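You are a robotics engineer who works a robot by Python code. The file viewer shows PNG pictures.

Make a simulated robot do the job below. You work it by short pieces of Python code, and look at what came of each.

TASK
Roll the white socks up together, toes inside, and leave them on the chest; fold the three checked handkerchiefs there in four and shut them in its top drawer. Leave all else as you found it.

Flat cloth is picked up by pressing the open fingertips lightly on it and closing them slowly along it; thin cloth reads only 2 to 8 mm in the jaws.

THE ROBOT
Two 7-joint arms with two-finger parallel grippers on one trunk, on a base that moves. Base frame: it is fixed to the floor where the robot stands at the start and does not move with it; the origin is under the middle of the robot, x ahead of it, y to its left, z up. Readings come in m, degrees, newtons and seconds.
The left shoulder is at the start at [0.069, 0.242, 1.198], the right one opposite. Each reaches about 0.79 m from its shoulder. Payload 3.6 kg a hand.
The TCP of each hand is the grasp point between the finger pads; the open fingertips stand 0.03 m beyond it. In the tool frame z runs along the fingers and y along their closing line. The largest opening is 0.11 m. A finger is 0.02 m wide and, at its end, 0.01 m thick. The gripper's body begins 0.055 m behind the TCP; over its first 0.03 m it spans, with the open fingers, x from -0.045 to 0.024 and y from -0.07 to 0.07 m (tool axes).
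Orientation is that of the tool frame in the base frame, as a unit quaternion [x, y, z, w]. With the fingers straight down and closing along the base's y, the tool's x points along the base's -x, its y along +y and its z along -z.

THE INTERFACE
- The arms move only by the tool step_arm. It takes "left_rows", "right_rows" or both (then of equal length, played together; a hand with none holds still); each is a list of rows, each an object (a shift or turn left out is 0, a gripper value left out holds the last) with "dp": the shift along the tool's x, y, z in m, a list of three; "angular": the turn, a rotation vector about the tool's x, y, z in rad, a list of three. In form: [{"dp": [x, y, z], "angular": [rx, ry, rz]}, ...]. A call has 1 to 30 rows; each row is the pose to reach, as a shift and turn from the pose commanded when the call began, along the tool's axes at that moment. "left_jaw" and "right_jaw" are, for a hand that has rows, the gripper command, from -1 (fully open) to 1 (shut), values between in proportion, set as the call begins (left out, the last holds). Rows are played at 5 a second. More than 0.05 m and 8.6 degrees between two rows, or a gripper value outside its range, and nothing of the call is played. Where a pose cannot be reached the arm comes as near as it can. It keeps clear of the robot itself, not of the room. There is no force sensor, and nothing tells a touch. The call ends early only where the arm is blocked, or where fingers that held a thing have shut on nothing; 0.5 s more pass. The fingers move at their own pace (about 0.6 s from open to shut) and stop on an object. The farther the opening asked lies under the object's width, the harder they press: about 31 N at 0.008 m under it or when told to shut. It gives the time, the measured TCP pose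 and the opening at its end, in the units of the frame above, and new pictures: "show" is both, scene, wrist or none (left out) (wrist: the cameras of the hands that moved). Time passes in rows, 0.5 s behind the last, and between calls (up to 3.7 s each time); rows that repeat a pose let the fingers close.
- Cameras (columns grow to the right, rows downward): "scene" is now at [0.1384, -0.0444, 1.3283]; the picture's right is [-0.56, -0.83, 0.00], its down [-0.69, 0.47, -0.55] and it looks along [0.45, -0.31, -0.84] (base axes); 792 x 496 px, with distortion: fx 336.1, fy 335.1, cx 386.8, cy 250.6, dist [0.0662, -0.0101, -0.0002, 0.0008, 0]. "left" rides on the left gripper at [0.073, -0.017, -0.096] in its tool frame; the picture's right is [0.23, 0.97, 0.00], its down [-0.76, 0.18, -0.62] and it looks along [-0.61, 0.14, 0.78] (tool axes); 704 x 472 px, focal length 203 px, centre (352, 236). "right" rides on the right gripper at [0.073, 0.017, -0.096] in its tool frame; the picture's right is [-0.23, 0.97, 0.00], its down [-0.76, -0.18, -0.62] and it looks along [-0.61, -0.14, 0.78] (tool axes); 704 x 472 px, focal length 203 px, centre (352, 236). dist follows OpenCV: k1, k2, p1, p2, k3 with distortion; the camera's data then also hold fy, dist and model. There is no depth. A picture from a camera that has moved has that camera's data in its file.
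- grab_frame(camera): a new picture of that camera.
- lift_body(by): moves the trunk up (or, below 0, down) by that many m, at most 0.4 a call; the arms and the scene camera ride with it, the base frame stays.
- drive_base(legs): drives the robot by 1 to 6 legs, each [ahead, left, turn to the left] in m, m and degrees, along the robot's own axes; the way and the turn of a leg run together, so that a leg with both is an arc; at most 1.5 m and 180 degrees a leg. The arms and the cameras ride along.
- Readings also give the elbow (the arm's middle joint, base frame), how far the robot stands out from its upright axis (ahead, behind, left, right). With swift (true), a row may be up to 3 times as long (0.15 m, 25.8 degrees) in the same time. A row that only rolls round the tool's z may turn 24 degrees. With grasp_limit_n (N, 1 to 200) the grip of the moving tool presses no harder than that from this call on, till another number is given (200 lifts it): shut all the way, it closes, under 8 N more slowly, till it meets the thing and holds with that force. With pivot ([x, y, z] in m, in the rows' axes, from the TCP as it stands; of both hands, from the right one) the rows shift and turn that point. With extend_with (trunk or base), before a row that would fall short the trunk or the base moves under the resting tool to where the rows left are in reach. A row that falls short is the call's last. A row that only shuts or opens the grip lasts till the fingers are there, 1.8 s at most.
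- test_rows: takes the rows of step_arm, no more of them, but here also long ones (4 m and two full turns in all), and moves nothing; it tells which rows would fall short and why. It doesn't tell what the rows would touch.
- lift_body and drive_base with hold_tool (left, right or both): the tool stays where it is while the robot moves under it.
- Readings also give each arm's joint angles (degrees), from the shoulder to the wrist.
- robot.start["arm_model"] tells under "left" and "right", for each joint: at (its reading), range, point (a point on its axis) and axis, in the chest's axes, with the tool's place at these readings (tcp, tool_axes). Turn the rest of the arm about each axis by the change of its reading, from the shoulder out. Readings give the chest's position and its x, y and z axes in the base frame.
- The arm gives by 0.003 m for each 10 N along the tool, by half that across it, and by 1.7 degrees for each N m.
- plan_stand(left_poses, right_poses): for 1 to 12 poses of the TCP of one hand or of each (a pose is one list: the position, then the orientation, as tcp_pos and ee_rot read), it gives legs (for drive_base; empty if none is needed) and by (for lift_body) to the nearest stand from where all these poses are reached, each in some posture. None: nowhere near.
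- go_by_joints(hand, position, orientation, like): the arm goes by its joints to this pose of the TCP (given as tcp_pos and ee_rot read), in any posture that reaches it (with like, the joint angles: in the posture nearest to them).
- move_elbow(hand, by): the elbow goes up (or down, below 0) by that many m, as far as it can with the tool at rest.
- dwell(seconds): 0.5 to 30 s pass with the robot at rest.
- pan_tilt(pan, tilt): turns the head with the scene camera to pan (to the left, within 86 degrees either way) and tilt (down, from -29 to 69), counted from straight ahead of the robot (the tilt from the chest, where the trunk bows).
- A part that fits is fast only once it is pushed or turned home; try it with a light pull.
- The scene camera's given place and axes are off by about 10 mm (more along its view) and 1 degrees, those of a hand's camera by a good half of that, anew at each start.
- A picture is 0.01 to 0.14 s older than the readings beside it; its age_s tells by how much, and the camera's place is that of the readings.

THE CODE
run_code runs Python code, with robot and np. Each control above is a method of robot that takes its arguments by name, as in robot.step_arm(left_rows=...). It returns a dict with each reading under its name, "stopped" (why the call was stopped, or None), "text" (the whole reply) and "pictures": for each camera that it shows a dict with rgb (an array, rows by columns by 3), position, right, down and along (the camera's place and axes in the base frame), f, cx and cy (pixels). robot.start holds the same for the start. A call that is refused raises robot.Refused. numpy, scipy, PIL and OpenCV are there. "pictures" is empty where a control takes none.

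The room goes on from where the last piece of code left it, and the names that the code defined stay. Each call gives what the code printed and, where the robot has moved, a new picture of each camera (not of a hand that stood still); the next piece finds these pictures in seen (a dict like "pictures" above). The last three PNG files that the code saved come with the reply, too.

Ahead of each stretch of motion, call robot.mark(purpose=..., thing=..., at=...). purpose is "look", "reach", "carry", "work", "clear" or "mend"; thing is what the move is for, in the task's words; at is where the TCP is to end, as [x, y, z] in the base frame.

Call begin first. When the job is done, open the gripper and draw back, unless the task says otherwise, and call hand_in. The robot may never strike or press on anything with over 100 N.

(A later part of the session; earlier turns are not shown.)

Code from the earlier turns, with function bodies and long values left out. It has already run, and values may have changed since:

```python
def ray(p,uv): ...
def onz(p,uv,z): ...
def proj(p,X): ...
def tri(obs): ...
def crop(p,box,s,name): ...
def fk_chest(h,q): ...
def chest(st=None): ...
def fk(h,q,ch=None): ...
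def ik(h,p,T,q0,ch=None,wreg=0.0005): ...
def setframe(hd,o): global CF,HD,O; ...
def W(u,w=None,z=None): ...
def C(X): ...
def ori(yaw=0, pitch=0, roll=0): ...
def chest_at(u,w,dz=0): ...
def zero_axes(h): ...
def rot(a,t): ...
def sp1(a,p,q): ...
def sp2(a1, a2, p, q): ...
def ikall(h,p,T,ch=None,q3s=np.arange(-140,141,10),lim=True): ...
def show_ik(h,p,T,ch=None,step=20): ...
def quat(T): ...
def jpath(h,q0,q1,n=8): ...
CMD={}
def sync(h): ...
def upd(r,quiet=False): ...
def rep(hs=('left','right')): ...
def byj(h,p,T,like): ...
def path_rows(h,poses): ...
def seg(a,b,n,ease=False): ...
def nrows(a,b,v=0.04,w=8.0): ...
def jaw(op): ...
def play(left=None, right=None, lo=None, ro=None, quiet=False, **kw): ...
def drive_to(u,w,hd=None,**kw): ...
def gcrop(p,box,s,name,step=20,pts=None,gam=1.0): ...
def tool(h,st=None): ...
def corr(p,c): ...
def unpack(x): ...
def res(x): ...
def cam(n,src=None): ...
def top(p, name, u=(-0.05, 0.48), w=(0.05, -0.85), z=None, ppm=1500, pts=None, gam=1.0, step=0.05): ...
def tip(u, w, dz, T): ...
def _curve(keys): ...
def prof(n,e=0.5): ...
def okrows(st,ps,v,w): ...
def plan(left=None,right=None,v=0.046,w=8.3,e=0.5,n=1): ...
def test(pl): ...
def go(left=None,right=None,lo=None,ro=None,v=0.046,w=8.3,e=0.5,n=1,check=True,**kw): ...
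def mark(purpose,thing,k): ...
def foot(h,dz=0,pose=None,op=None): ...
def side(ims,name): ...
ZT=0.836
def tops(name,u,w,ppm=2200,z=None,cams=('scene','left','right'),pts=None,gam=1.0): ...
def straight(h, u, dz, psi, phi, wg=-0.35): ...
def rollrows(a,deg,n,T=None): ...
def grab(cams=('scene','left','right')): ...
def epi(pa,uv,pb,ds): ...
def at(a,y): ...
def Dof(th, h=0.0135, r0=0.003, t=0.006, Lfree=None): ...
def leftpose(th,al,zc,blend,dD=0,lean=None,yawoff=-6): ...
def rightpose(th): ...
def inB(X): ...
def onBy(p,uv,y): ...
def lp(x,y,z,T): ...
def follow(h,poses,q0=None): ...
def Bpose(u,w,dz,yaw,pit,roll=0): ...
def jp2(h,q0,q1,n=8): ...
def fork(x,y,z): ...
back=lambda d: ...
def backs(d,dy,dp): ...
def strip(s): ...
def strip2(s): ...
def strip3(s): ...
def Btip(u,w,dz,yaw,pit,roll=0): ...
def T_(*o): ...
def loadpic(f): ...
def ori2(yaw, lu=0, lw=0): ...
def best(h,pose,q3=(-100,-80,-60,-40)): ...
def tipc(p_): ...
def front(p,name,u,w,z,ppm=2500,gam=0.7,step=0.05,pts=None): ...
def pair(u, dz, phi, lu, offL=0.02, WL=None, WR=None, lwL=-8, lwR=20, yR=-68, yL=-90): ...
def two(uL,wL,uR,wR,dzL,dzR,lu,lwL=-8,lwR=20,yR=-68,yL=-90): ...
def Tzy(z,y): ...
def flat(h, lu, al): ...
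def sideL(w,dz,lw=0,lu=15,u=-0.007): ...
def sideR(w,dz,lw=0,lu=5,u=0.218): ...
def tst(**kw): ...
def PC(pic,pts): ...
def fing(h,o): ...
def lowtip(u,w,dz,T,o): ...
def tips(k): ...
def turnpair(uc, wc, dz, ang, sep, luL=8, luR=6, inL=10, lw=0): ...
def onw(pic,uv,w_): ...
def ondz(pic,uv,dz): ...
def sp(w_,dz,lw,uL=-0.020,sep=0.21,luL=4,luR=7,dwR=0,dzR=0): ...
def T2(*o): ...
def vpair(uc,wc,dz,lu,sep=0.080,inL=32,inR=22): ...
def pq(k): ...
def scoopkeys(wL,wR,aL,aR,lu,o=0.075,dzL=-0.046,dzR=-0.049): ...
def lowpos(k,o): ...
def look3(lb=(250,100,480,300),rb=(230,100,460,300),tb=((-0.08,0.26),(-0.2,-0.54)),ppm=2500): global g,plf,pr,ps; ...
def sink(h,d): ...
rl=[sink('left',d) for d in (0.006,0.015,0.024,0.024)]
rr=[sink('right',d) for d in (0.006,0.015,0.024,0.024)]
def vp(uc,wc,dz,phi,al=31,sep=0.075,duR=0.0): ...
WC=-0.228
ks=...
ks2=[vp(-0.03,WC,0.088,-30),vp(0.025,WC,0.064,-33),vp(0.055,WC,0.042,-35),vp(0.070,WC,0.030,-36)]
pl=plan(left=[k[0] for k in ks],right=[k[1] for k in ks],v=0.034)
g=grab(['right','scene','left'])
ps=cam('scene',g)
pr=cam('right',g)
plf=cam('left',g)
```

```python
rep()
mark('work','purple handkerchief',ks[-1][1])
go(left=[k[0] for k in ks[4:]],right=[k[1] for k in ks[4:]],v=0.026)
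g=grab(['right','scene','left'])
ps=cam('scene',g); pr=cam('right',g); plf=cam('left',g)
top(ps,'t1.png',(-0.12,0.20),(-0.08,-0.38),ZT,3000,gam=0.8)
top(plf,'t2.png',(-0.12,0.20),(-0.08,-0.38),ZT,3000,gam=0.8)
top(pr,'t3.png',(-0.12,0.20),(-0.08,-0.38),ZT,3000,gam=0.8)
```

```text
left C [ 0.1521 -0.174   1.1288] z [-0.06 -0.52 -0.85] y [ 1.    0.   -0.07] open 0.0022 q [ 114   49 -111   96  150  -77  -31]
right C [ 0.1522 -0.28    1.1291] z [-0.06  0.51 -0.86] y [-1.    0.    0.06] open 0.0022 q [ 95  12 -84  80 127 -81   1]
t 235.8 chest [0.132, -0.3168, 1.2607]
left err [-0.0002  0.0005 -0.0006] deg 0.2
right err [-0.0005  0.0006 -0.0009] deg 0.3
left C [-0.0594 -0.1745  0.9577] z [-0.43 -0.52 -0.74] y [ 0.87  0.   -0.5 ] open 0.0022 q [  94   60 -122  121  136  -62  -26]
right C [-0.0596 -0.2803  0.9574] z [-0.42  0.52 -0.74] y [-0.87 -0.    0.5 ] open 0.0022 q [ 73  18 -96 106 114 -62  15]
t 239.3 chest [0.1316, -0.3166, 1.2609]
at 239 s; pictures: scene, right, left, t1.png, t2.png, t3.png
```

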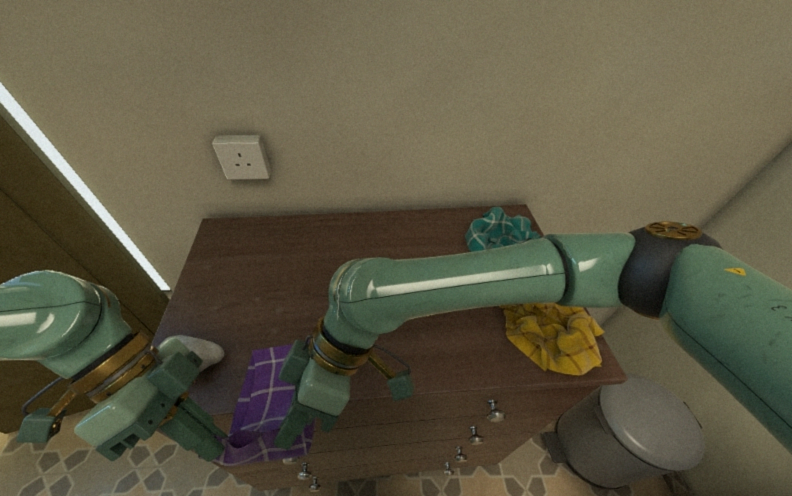

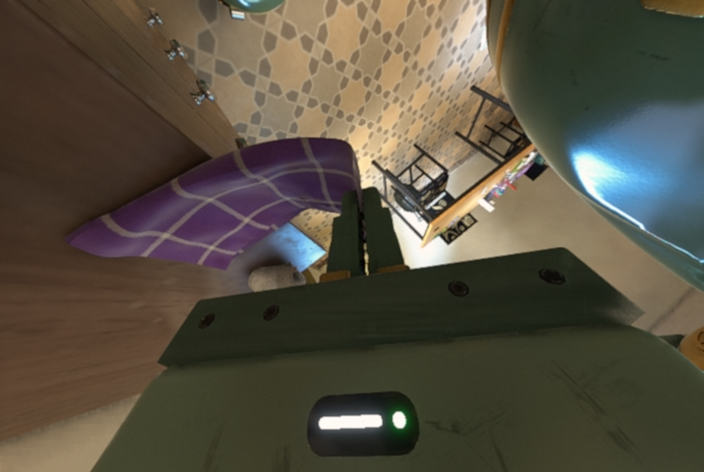

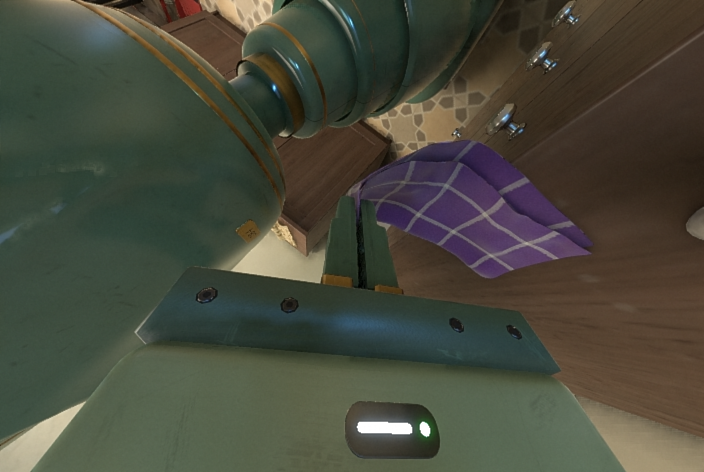

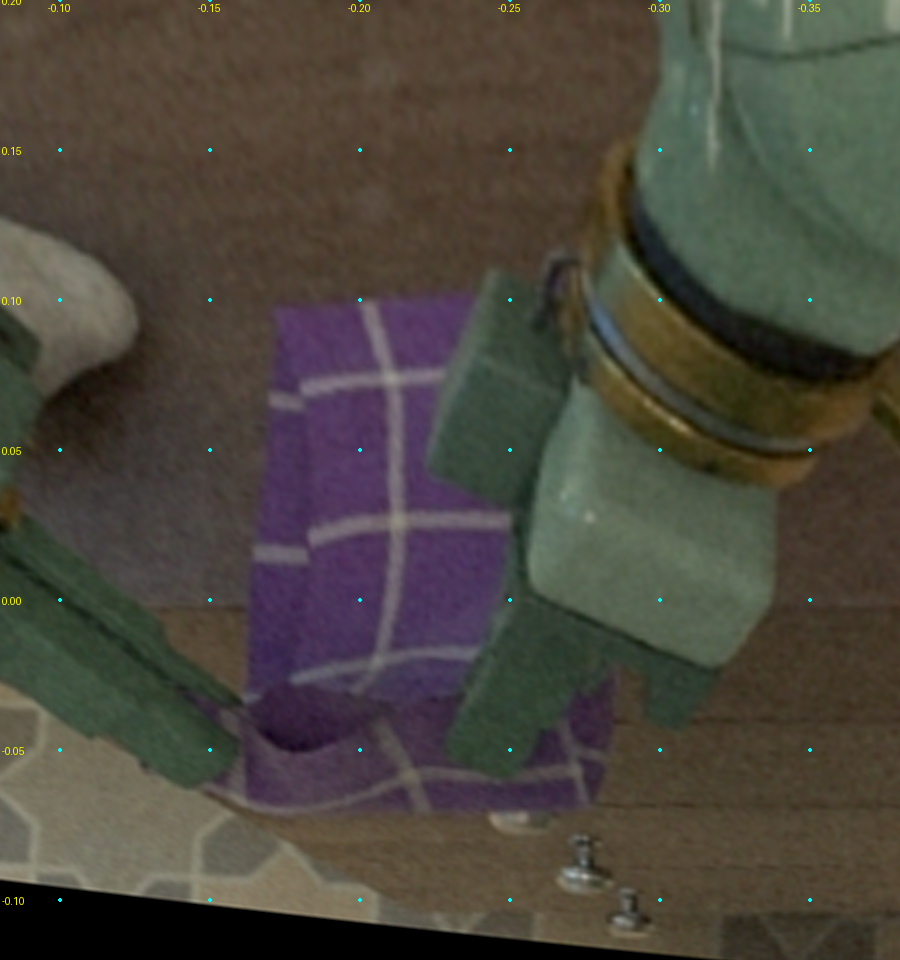

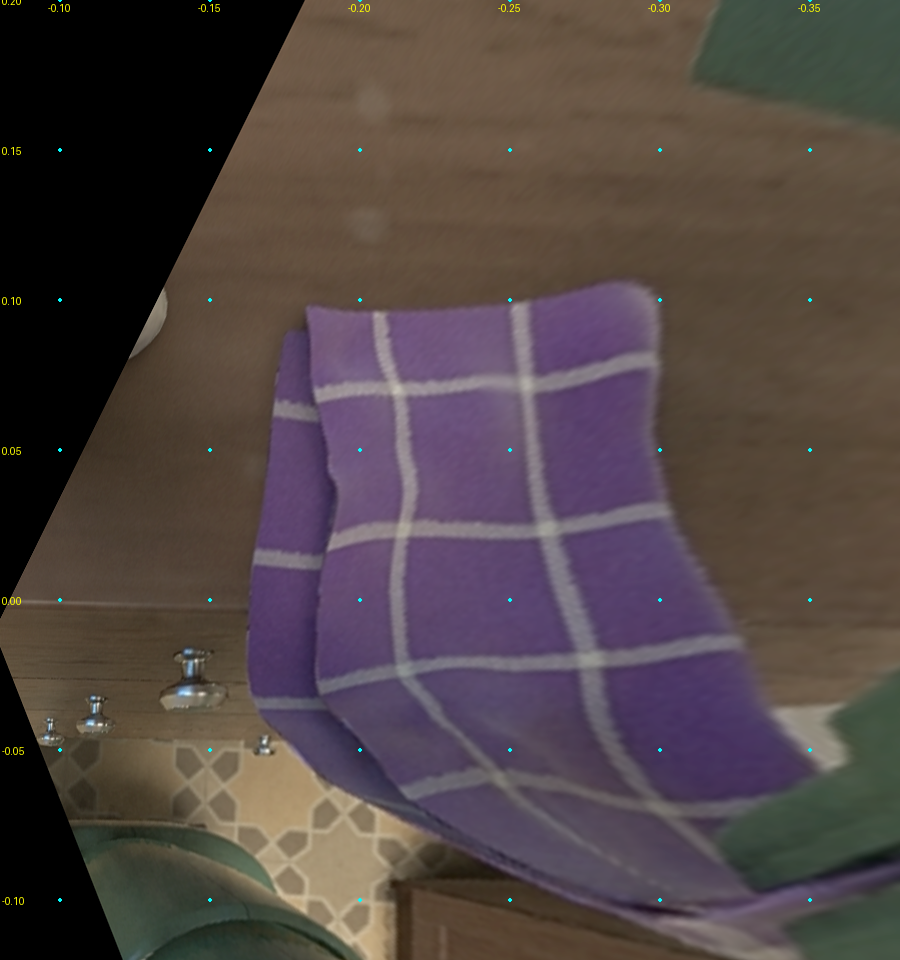

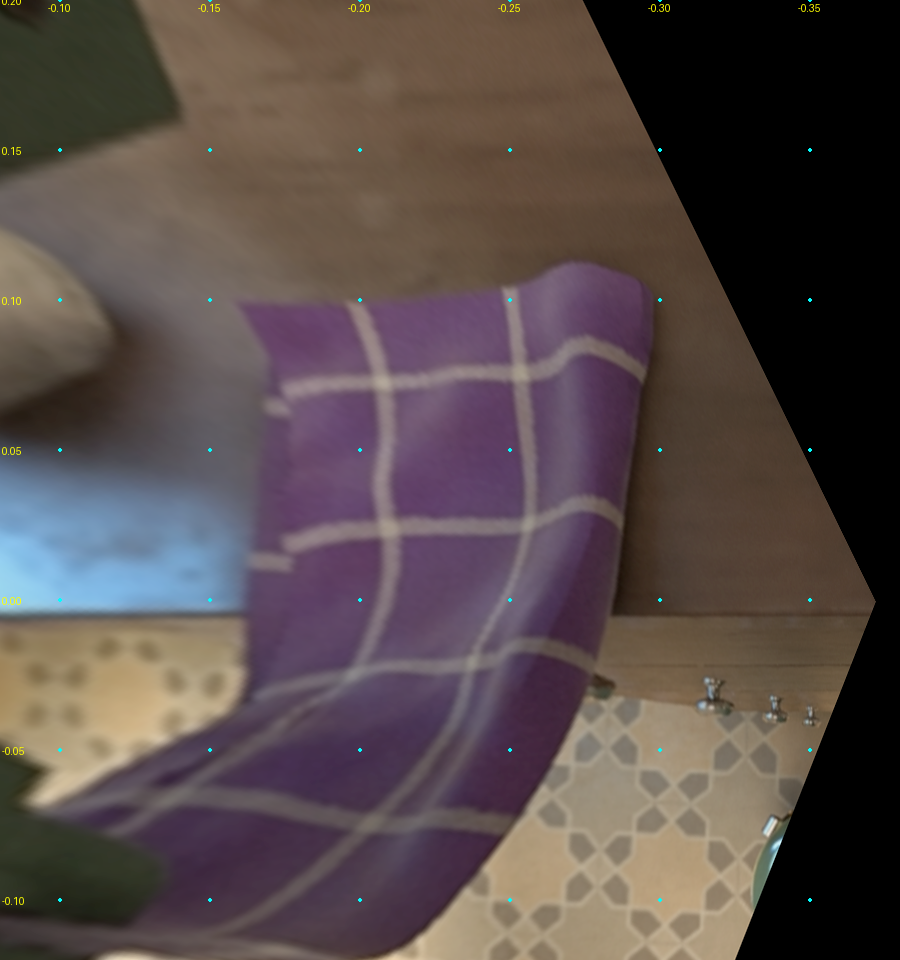

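```python
ks2=[vp(-0.03,-0.229,0.090,-30,duR=0.002),vp(0.022,-0.231,0.067,-33,duR=0.005),vp(0.052,-0.233,0.045,-35,duR=0.006),vp(0.067,-0.233,0.032,-36,duR=0.007)]
mark('work','purple handkerchief',ks2[-1][1])
go(left=[k[0] for k in ks2],right=[k[1] for k in ks2],v=0.02)
def tops3(ub,wb,ppm=3500):
    global g,ps,pr,plf
    g=grab(['right','scene','left'])
    ps=cam('scene',g); pr=cam('right',g); plf=cam('left',g)
    top(ps,'t1.png',ub,wb,ZT,ppm,gam=0.8); top(plf,'t2.png',ub,wb,ZT,ppm,gam=0.8); top(pr,'t3.png',ub,wb,ZT,ppm,gam=0.8)
tops3((-0.08,0.16),(-0.10,-0.36))
```

```text
left err [ 0.0002  0.001  -0.0008] deg 0.2
right err [-0.0002  0.0007 -0.0005] deg 0.4
left C [ 0.0823 -0.179   0.888 ] z [-0.5  -0.52 -0.7 ] y [ 0.81  0.   -0.59] open 0.0022 q [  74   38 -102   73  154  -89  -34]
right C [ 0.0889 -0.2852  0.8883] z [-0.5   0.51 -0.7 ] y [-0.81  0.    0.58] open 0.0022 q [ 67   3 -88  52 140 -86 -17]
t 242.0 chest [0.1319, -0.3168, 1.2608]
at 242 s; pictures: scene, right, left, t1.png, t2.png, t3.png
```

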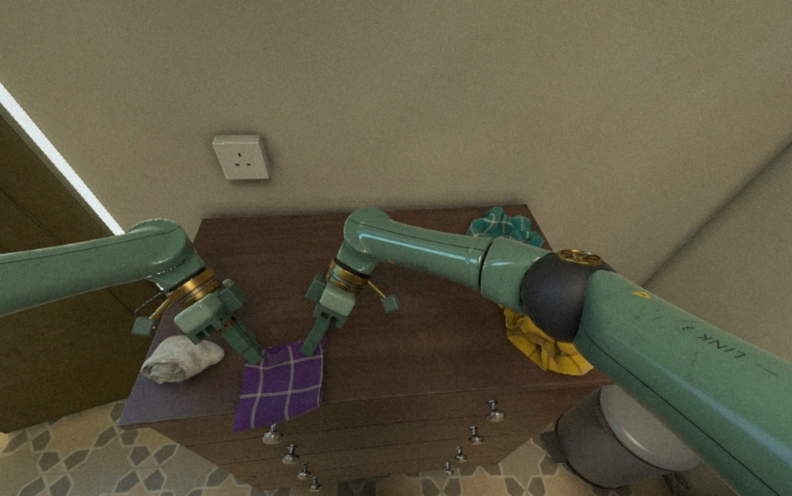

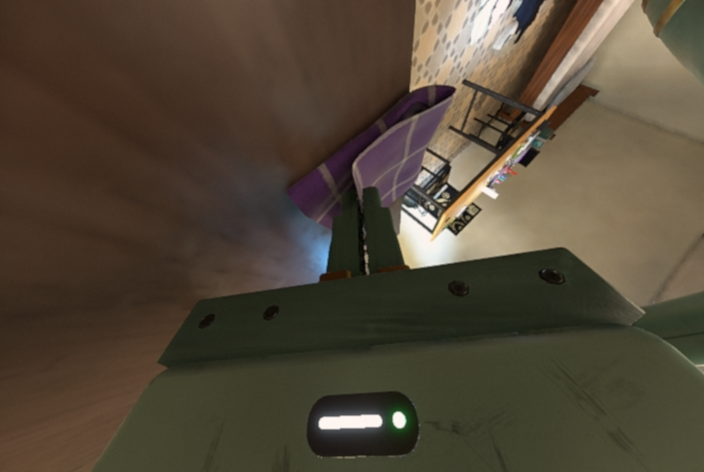

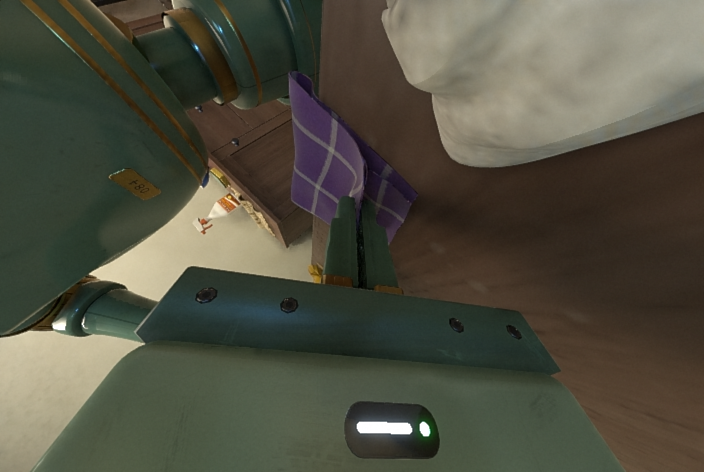

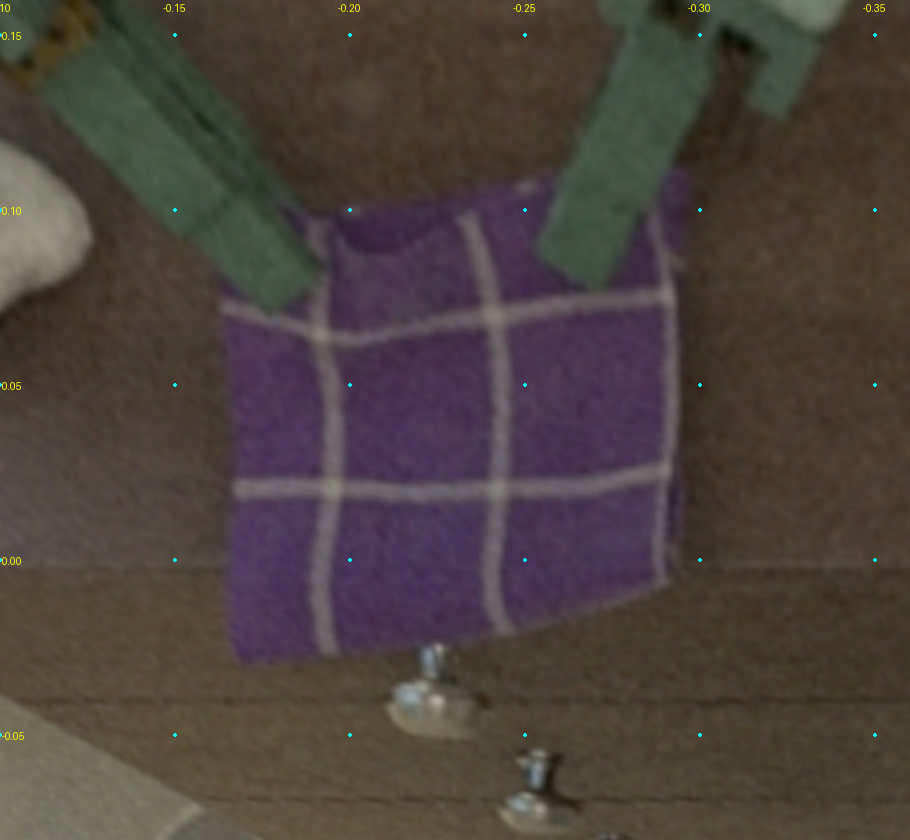

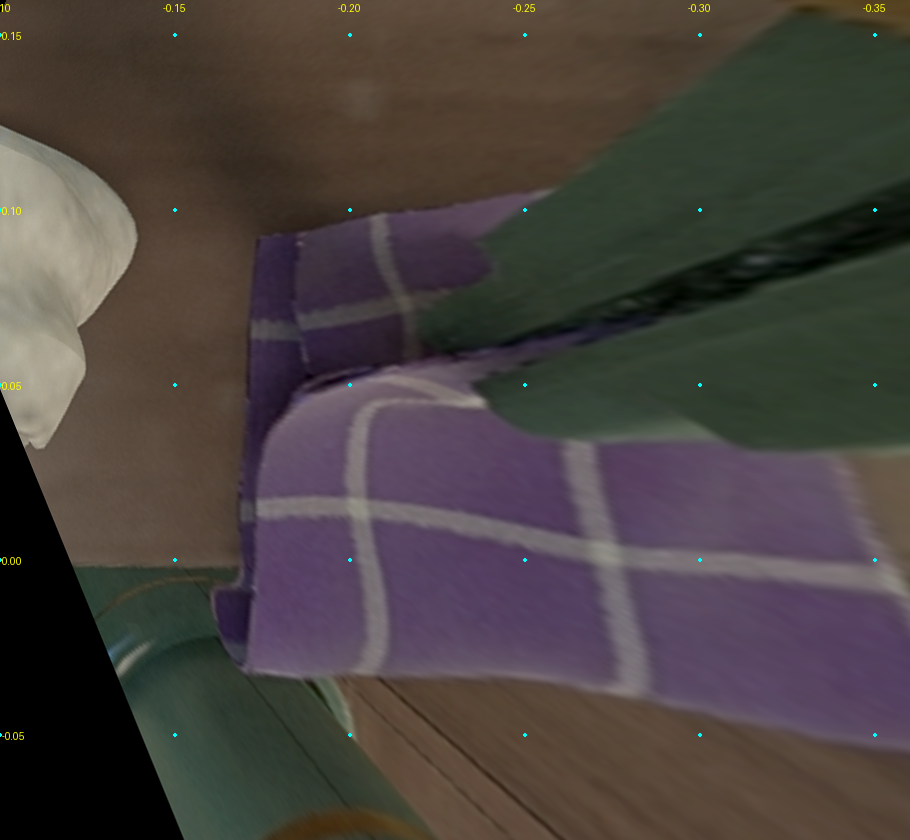

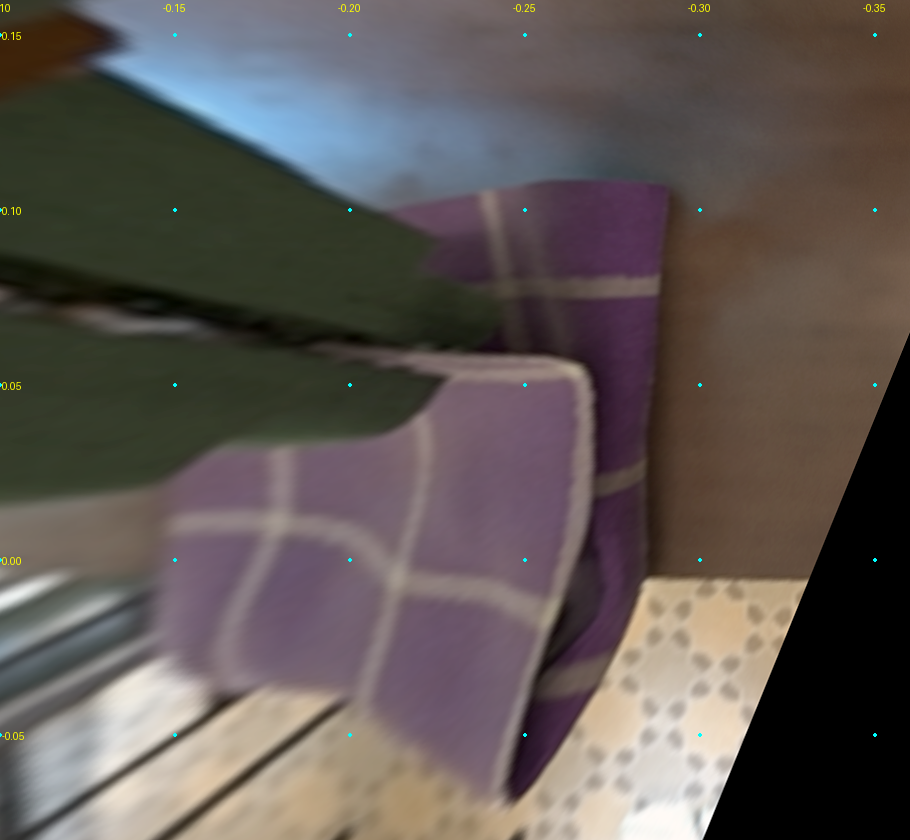

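```python
k0=vp(0.070,-0.233,0.032,-36,duR=0.007); k1=vp(0.097,-0.233,0.036,-32,duR=0.008)
k2=(tip(0.125,-0.185,0.085,ori2(-90,-18,-22)),tip(0.135,-0.30,0.09,ori2(85,-15,22)))
mark('clear','purple handkerchief',k2[1])
pl=plan(left=[k0[0],k1[0],k2[0]],right=[k0[1],k1[1],k2[1]],v=0.018)
rl=[k0[0]]*2+pl['left']; rr=[k0[1]]*2+pl['right']
t=test({'left':rl,'right':rr}); print(len(rl),t)
if t.startswith('every'):
    play(rl,rr,lo=0.02,ro=0.02)
    tops3((-0.08,0.16),(-0.10,-0.36))
```

```text
9 every row is in reach
left err [ 0.0006  0.0011 -0.0011] deg 0.3
right err [ 0.0002  0.0005 -0.0009] deg 0.2
left C [ 0.1341 -0.1727  0.9464] z [-0.28 -0.38 -0.88] y [ 0.95  0.   -0.31] open 0.0202 q [ 82  41 -97  82 137 -86 -27]
right C [ 0.1424 -0.3107  0.952 ] z [-0.24  0.37 -0.9 ] y [-0.95  0.08  0.29] open 0.0203 q [ 81   8 -94  67 128 -81  -6]
t 244.2 chest [0.132, -0.3167, 1.2603]
at 244 s; pictures: scene, right, left, t1.png, t2.png, t3.png
```

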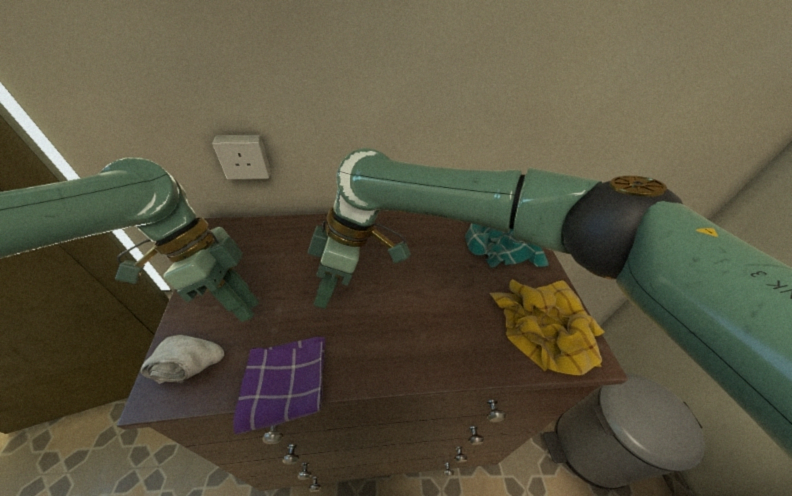

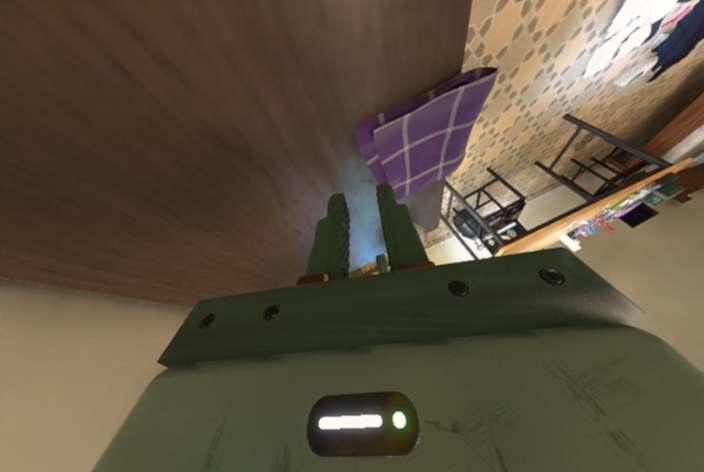

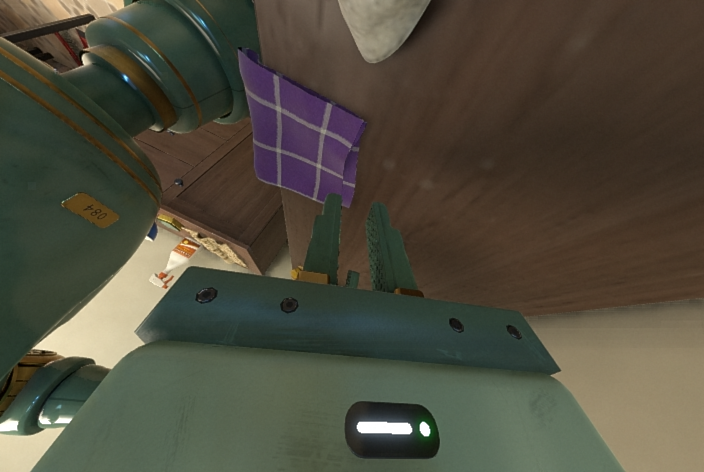

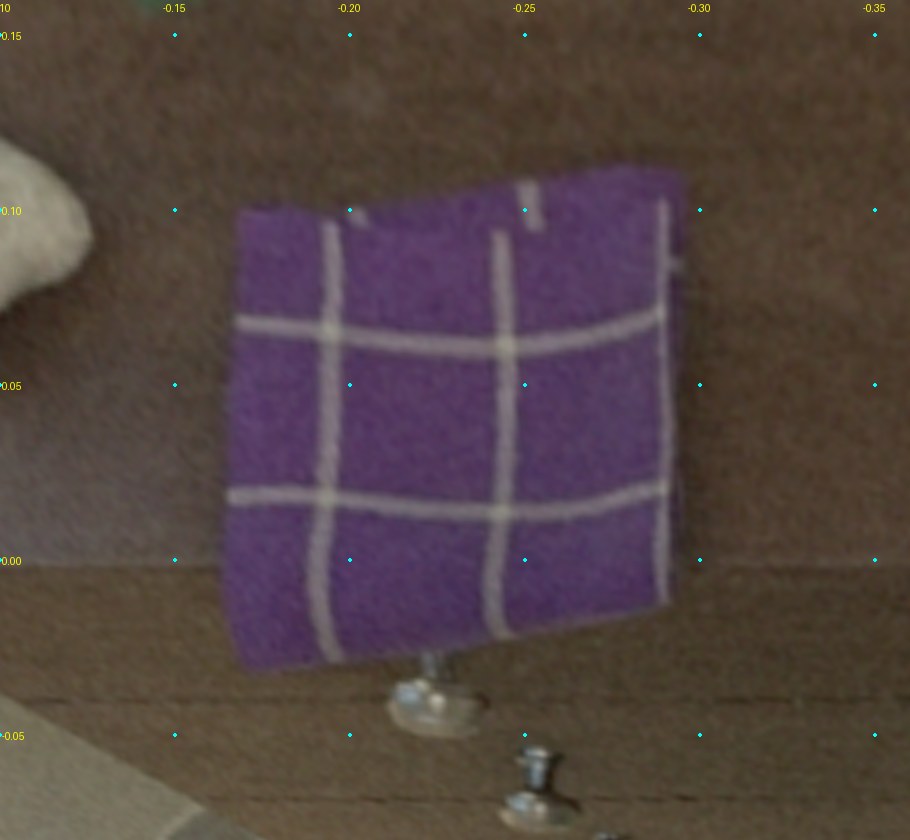

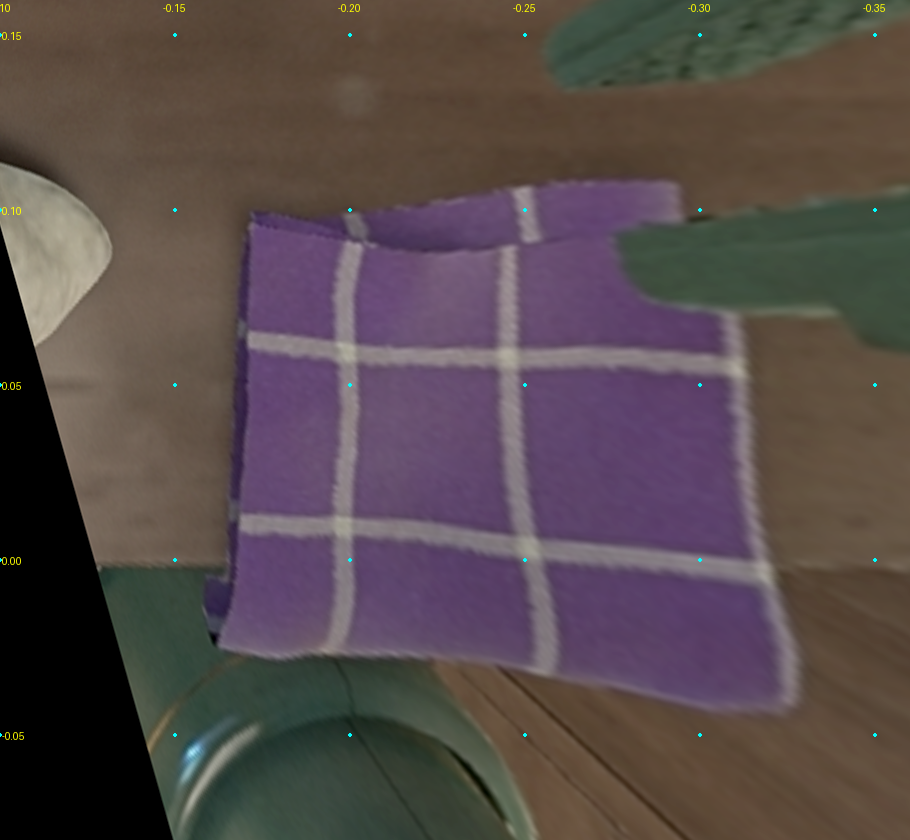

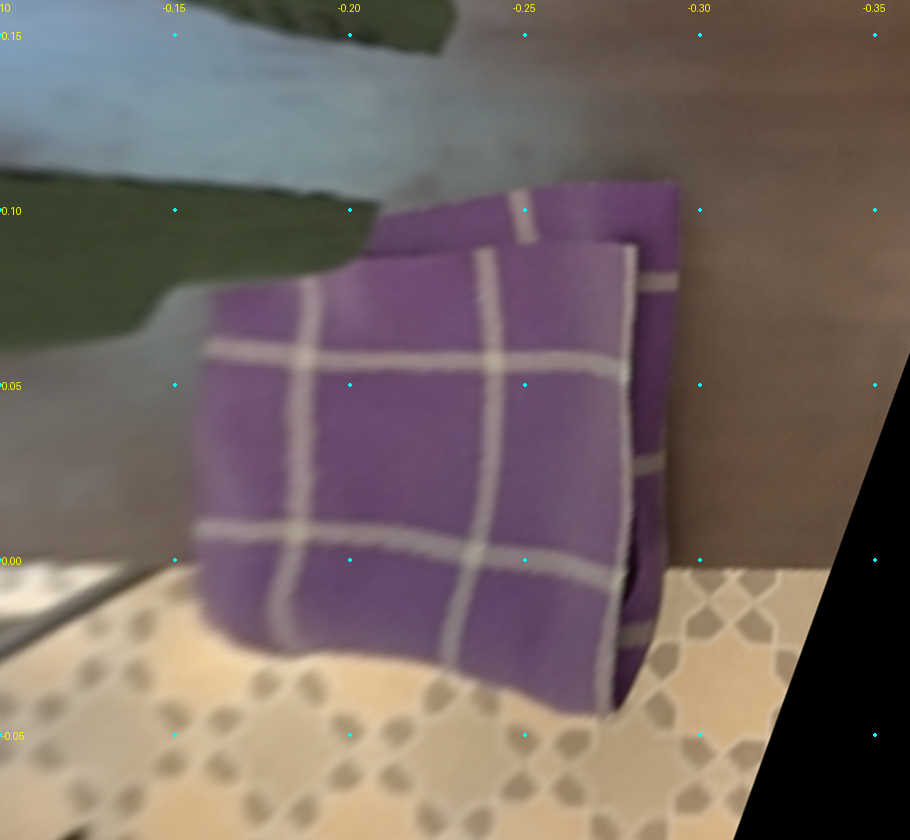

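```python
gs=[grab(['scene']) for _ in range(6)]
def avgpic(name,n=6):
    gs=[grab([name]) for _ in range(n)]
    p=dict(cam(name,gs[0])); p['rgb']=np.mean([x[name]['rgb'].astype(float) for x in gs],0).astype(np.uint8); return p
pa=avgpic('scene',8)
top(pa,'t1.png',(-0.02,0.25),(-0.58,-0.85),ZT,4000,gam=0.7,step=0.025)
gcrop(pa,(480,270,615,385),8,'s.png',gam=0.7)
import glob
print(sorted(glob.glob('pics/*'))[-12:])
```

```text
['pics/443_scene.json', 'pics/443_scene.png', 'pics/444_scene.json', 'pics/444_scene.png', 'pics/445_scene.json', 'pics/445_scene.png', 'pics/446_scene.json', 'pics/446_scene.png', 'pics/447_scene.json', 'pics/447_scene.png', 'pics/448_scene.json', 'pics/448_scene.png']
at 244 s; pictures: t1.png, s.png
```

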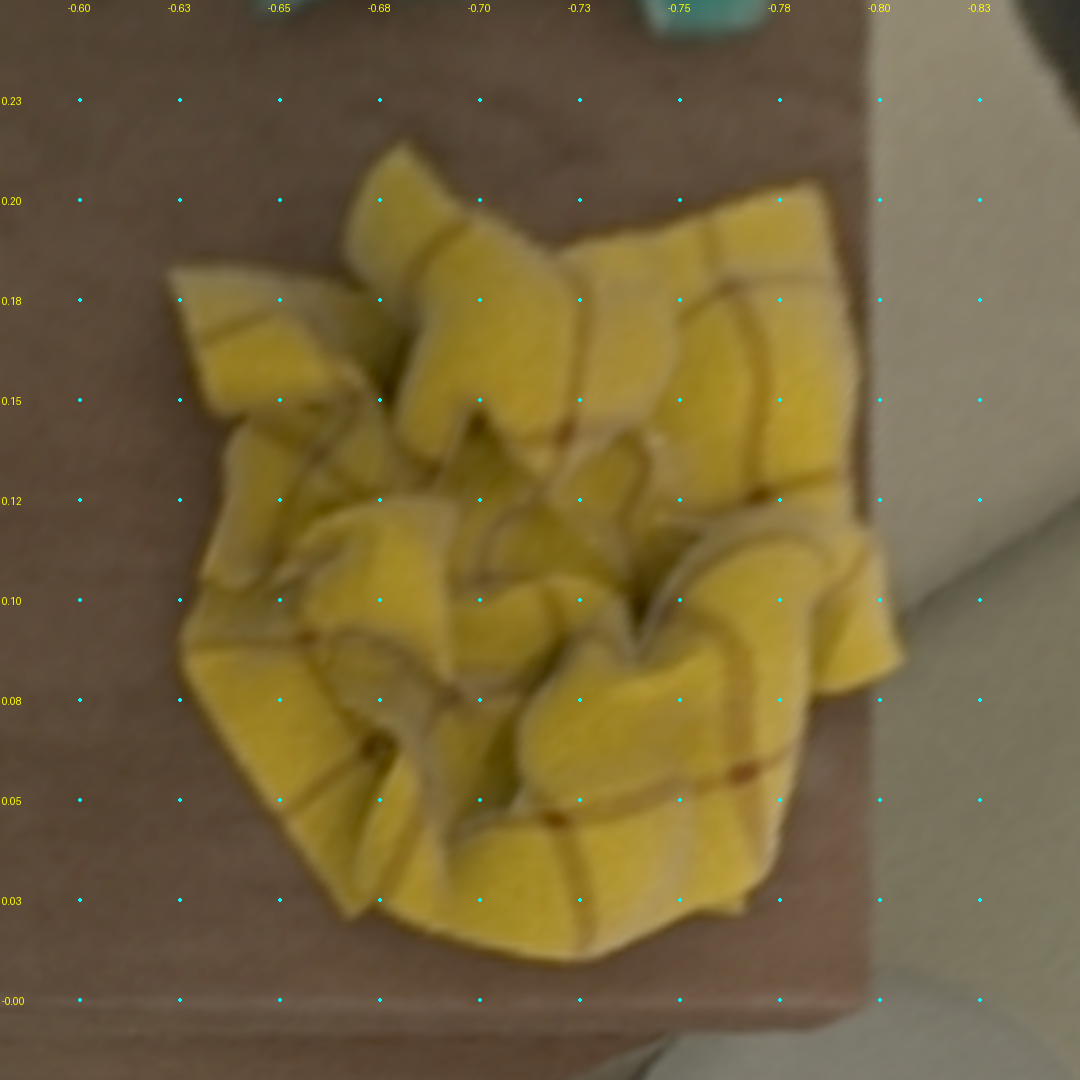

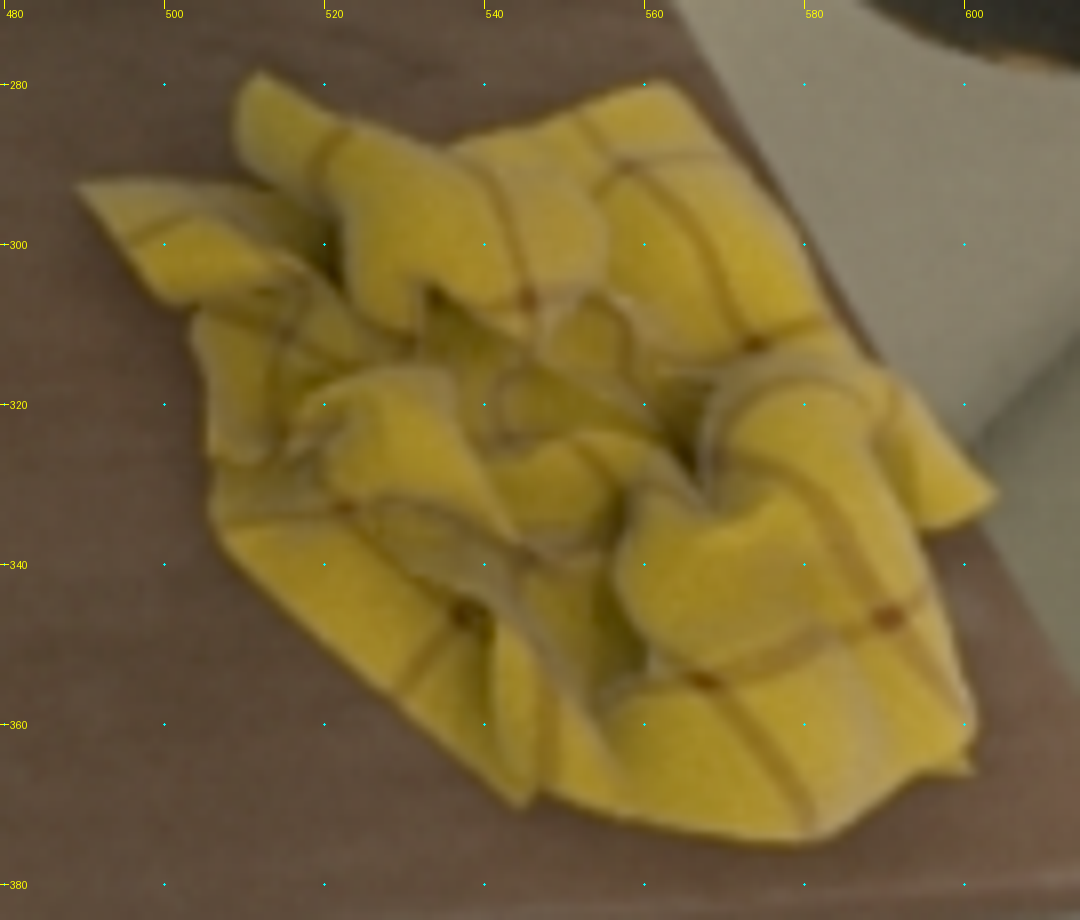

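```python
import json
fs=sorted(glob.glob('pics/*_right.json')+glob.glob('pics/*_left.json'))
cands=[]
for f in fs:
    n=f[:-5]
    if int(n.split('/')[1].split('_')[0])<300: continue
    p=loadpic(n); o=C(p['position']); 
    X=W(0.15,-0.70,ZT+0.02); uv=np.ravel(proj(p,X)); d=np.linalg.norm(X-p['position'])
    if 40<uv[0]<670 and 20<uv[1]<270 and (X-p['position'])@np.array(p['along'])>0 and d<0.45: cands.append(n); print(n,np.round(o,3),np.round(uv),round(d,3))
```

```text
pics/345_right [ 0.249 -0.438  1.062] [462. 156.] 0.348
pics/347_left [-0.1   -0.437  1.049] [257. 215.] 0.411
pics/348_left [-0.1   -0.437  1.049] [257. 215.] 0.411
pics/348_right [ 0.249 -0.438  1.062] [462. 156.] 0.348
pics/351_right [ 0.254 -0.282  0.979] [555. 121.] 0.447
pics/354_right [ 0.254 -0.282  0.979] [555. 121.] 0.447
pics/376_right [ 0.205 -0.428  1.062] [603.  44.] 0.345
pics/379_right [ 0.205 -0.428  1.062] [603.  44.] 0.345
pics/384_right [ 0.205 -0.428  1.062] [603.  44.] 0.345
pics/389_right [ 0.205 -0.428  1.062] [603.  44.] 0.345
pics/391_right [ 0.205 -0.428  1.062] [603.  44.] 0.345
at 244 s; pictures: none, as the robot has not moved
```

```python
p1=loadpic('pics/348_right'); p2=loadpic('pics/379_right'); p3=loadpic('pics/354_right')
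top(p1,'t1.png',(-0.04,0.25),(-0.58,-0.87),ZT,3500,gam=0.7,step=0.025)
top(p2,'t2.png',(-0.04,0.25),(-0.58,-0.87),ZT,3500,gam=0.7,step=0.025)
gcrop(p3,(500,50,620,220),6,'r.png',gam=0.7)
```

```text
at 244 s; pictures: t1.png, t2.png, r.png
```

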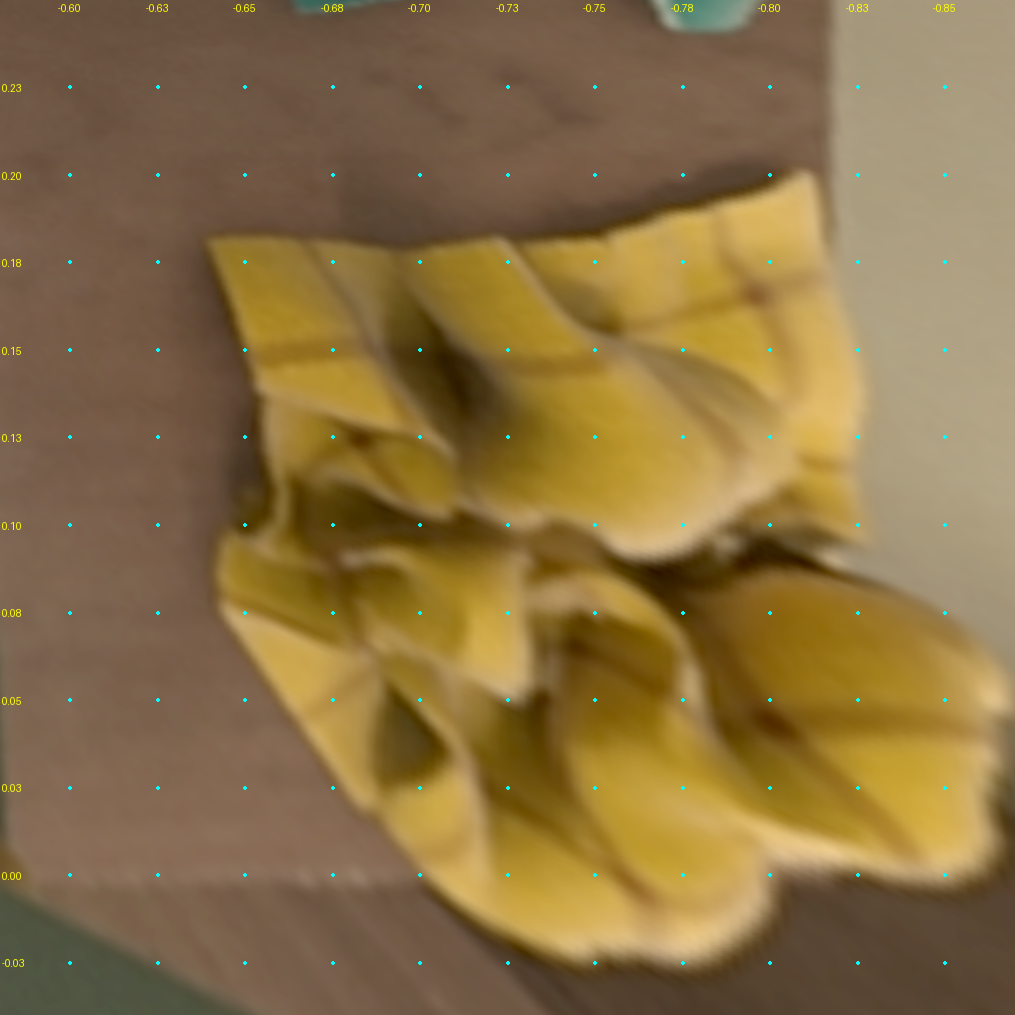

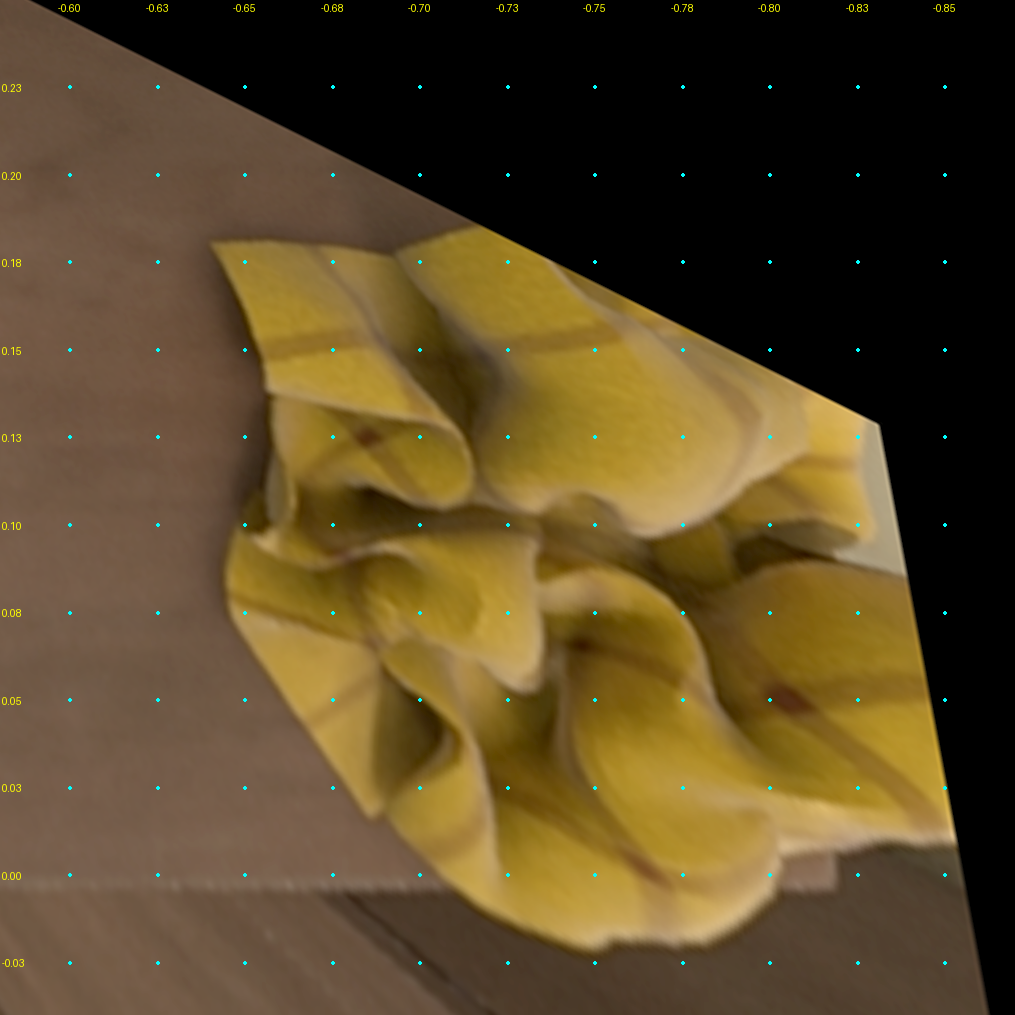

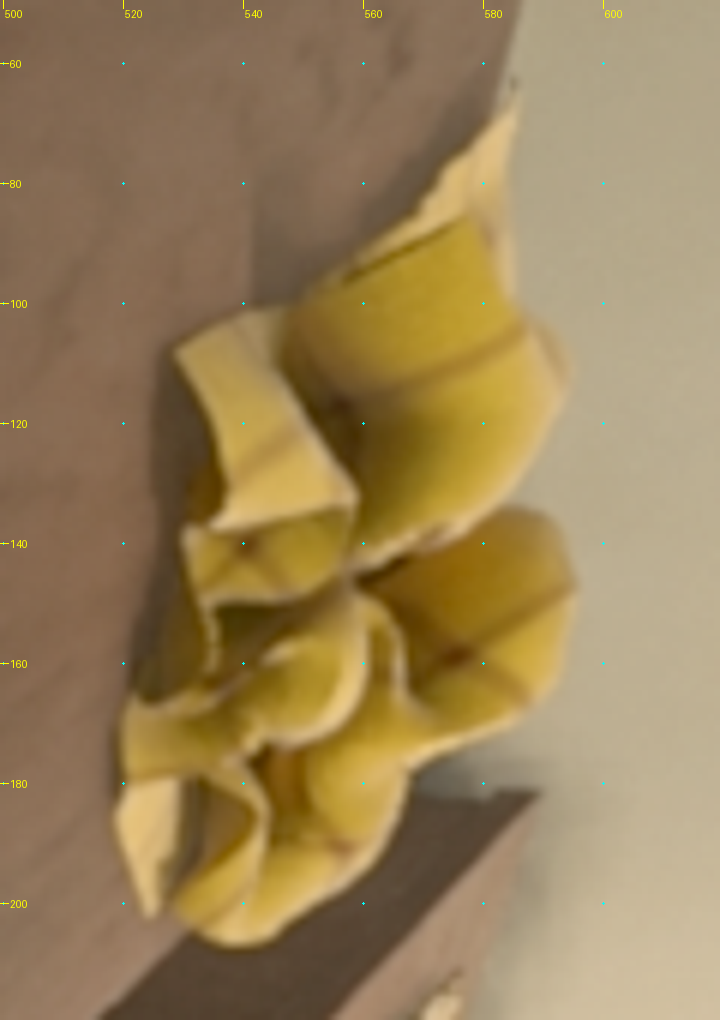

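```python
print(T2((pa,(0.213,-0.681)),(p1,(0.182,-0.724+0.012))))
kR=tip(0.175,-0.675,0.105,ori(0,0))
kL=tip(0.10,-0.26,0.19,ori(-75,55))
mark('reach','yellow handkerchief',tip(0.175,-0.675,0.015,ori(0,0)))
go(left=[kL],right=[tip(0.16,-0.50,0.115,ori2(42,-5,8)),kR],lo=0.034,ro=0.06,v=0.045)
g=grab(['right','scene']); ps=cam('scene',g); pr=avgpic('right',4)
gcrop(pr,(230,20,480,270),4,'r.png',gam=0.8)
top(pr,'t1.png',(0.05,0.27),(-0.58,-0.82),ZT,4000,gam=0.8,step=0.025)
```

```text
C [ 0.1915 -0.6652  0.8705] [[1.2, -1.3], [-2.8, 2.0]]
[ 0.1915 -0.6652  0.0345]
left err [-0.0003  0.0014 -0.0006] deg 0.1
right err [ 0.0002  0.0006 -0.0001] deg 0.1
left C [ 0.0934 -0.2349  1.0426] z [ 0.21 -0.79 -0.57] y [0.97 0.26 0.  ] open 0.0342 q [ 73  61 -84 120 108 -37 -22]
right C [ 0.1752 -0.6744  0.9709] z [ 0. -0. -1.] y [-0.  1. -0.] open 0.0603 q [ 101   49 -117   88  118  -80   60]
t 247.3 chest [0.1315, -0.3166, 1.2613]
at 247 s; pictures: scene, right, left, r.png, t1.png
```

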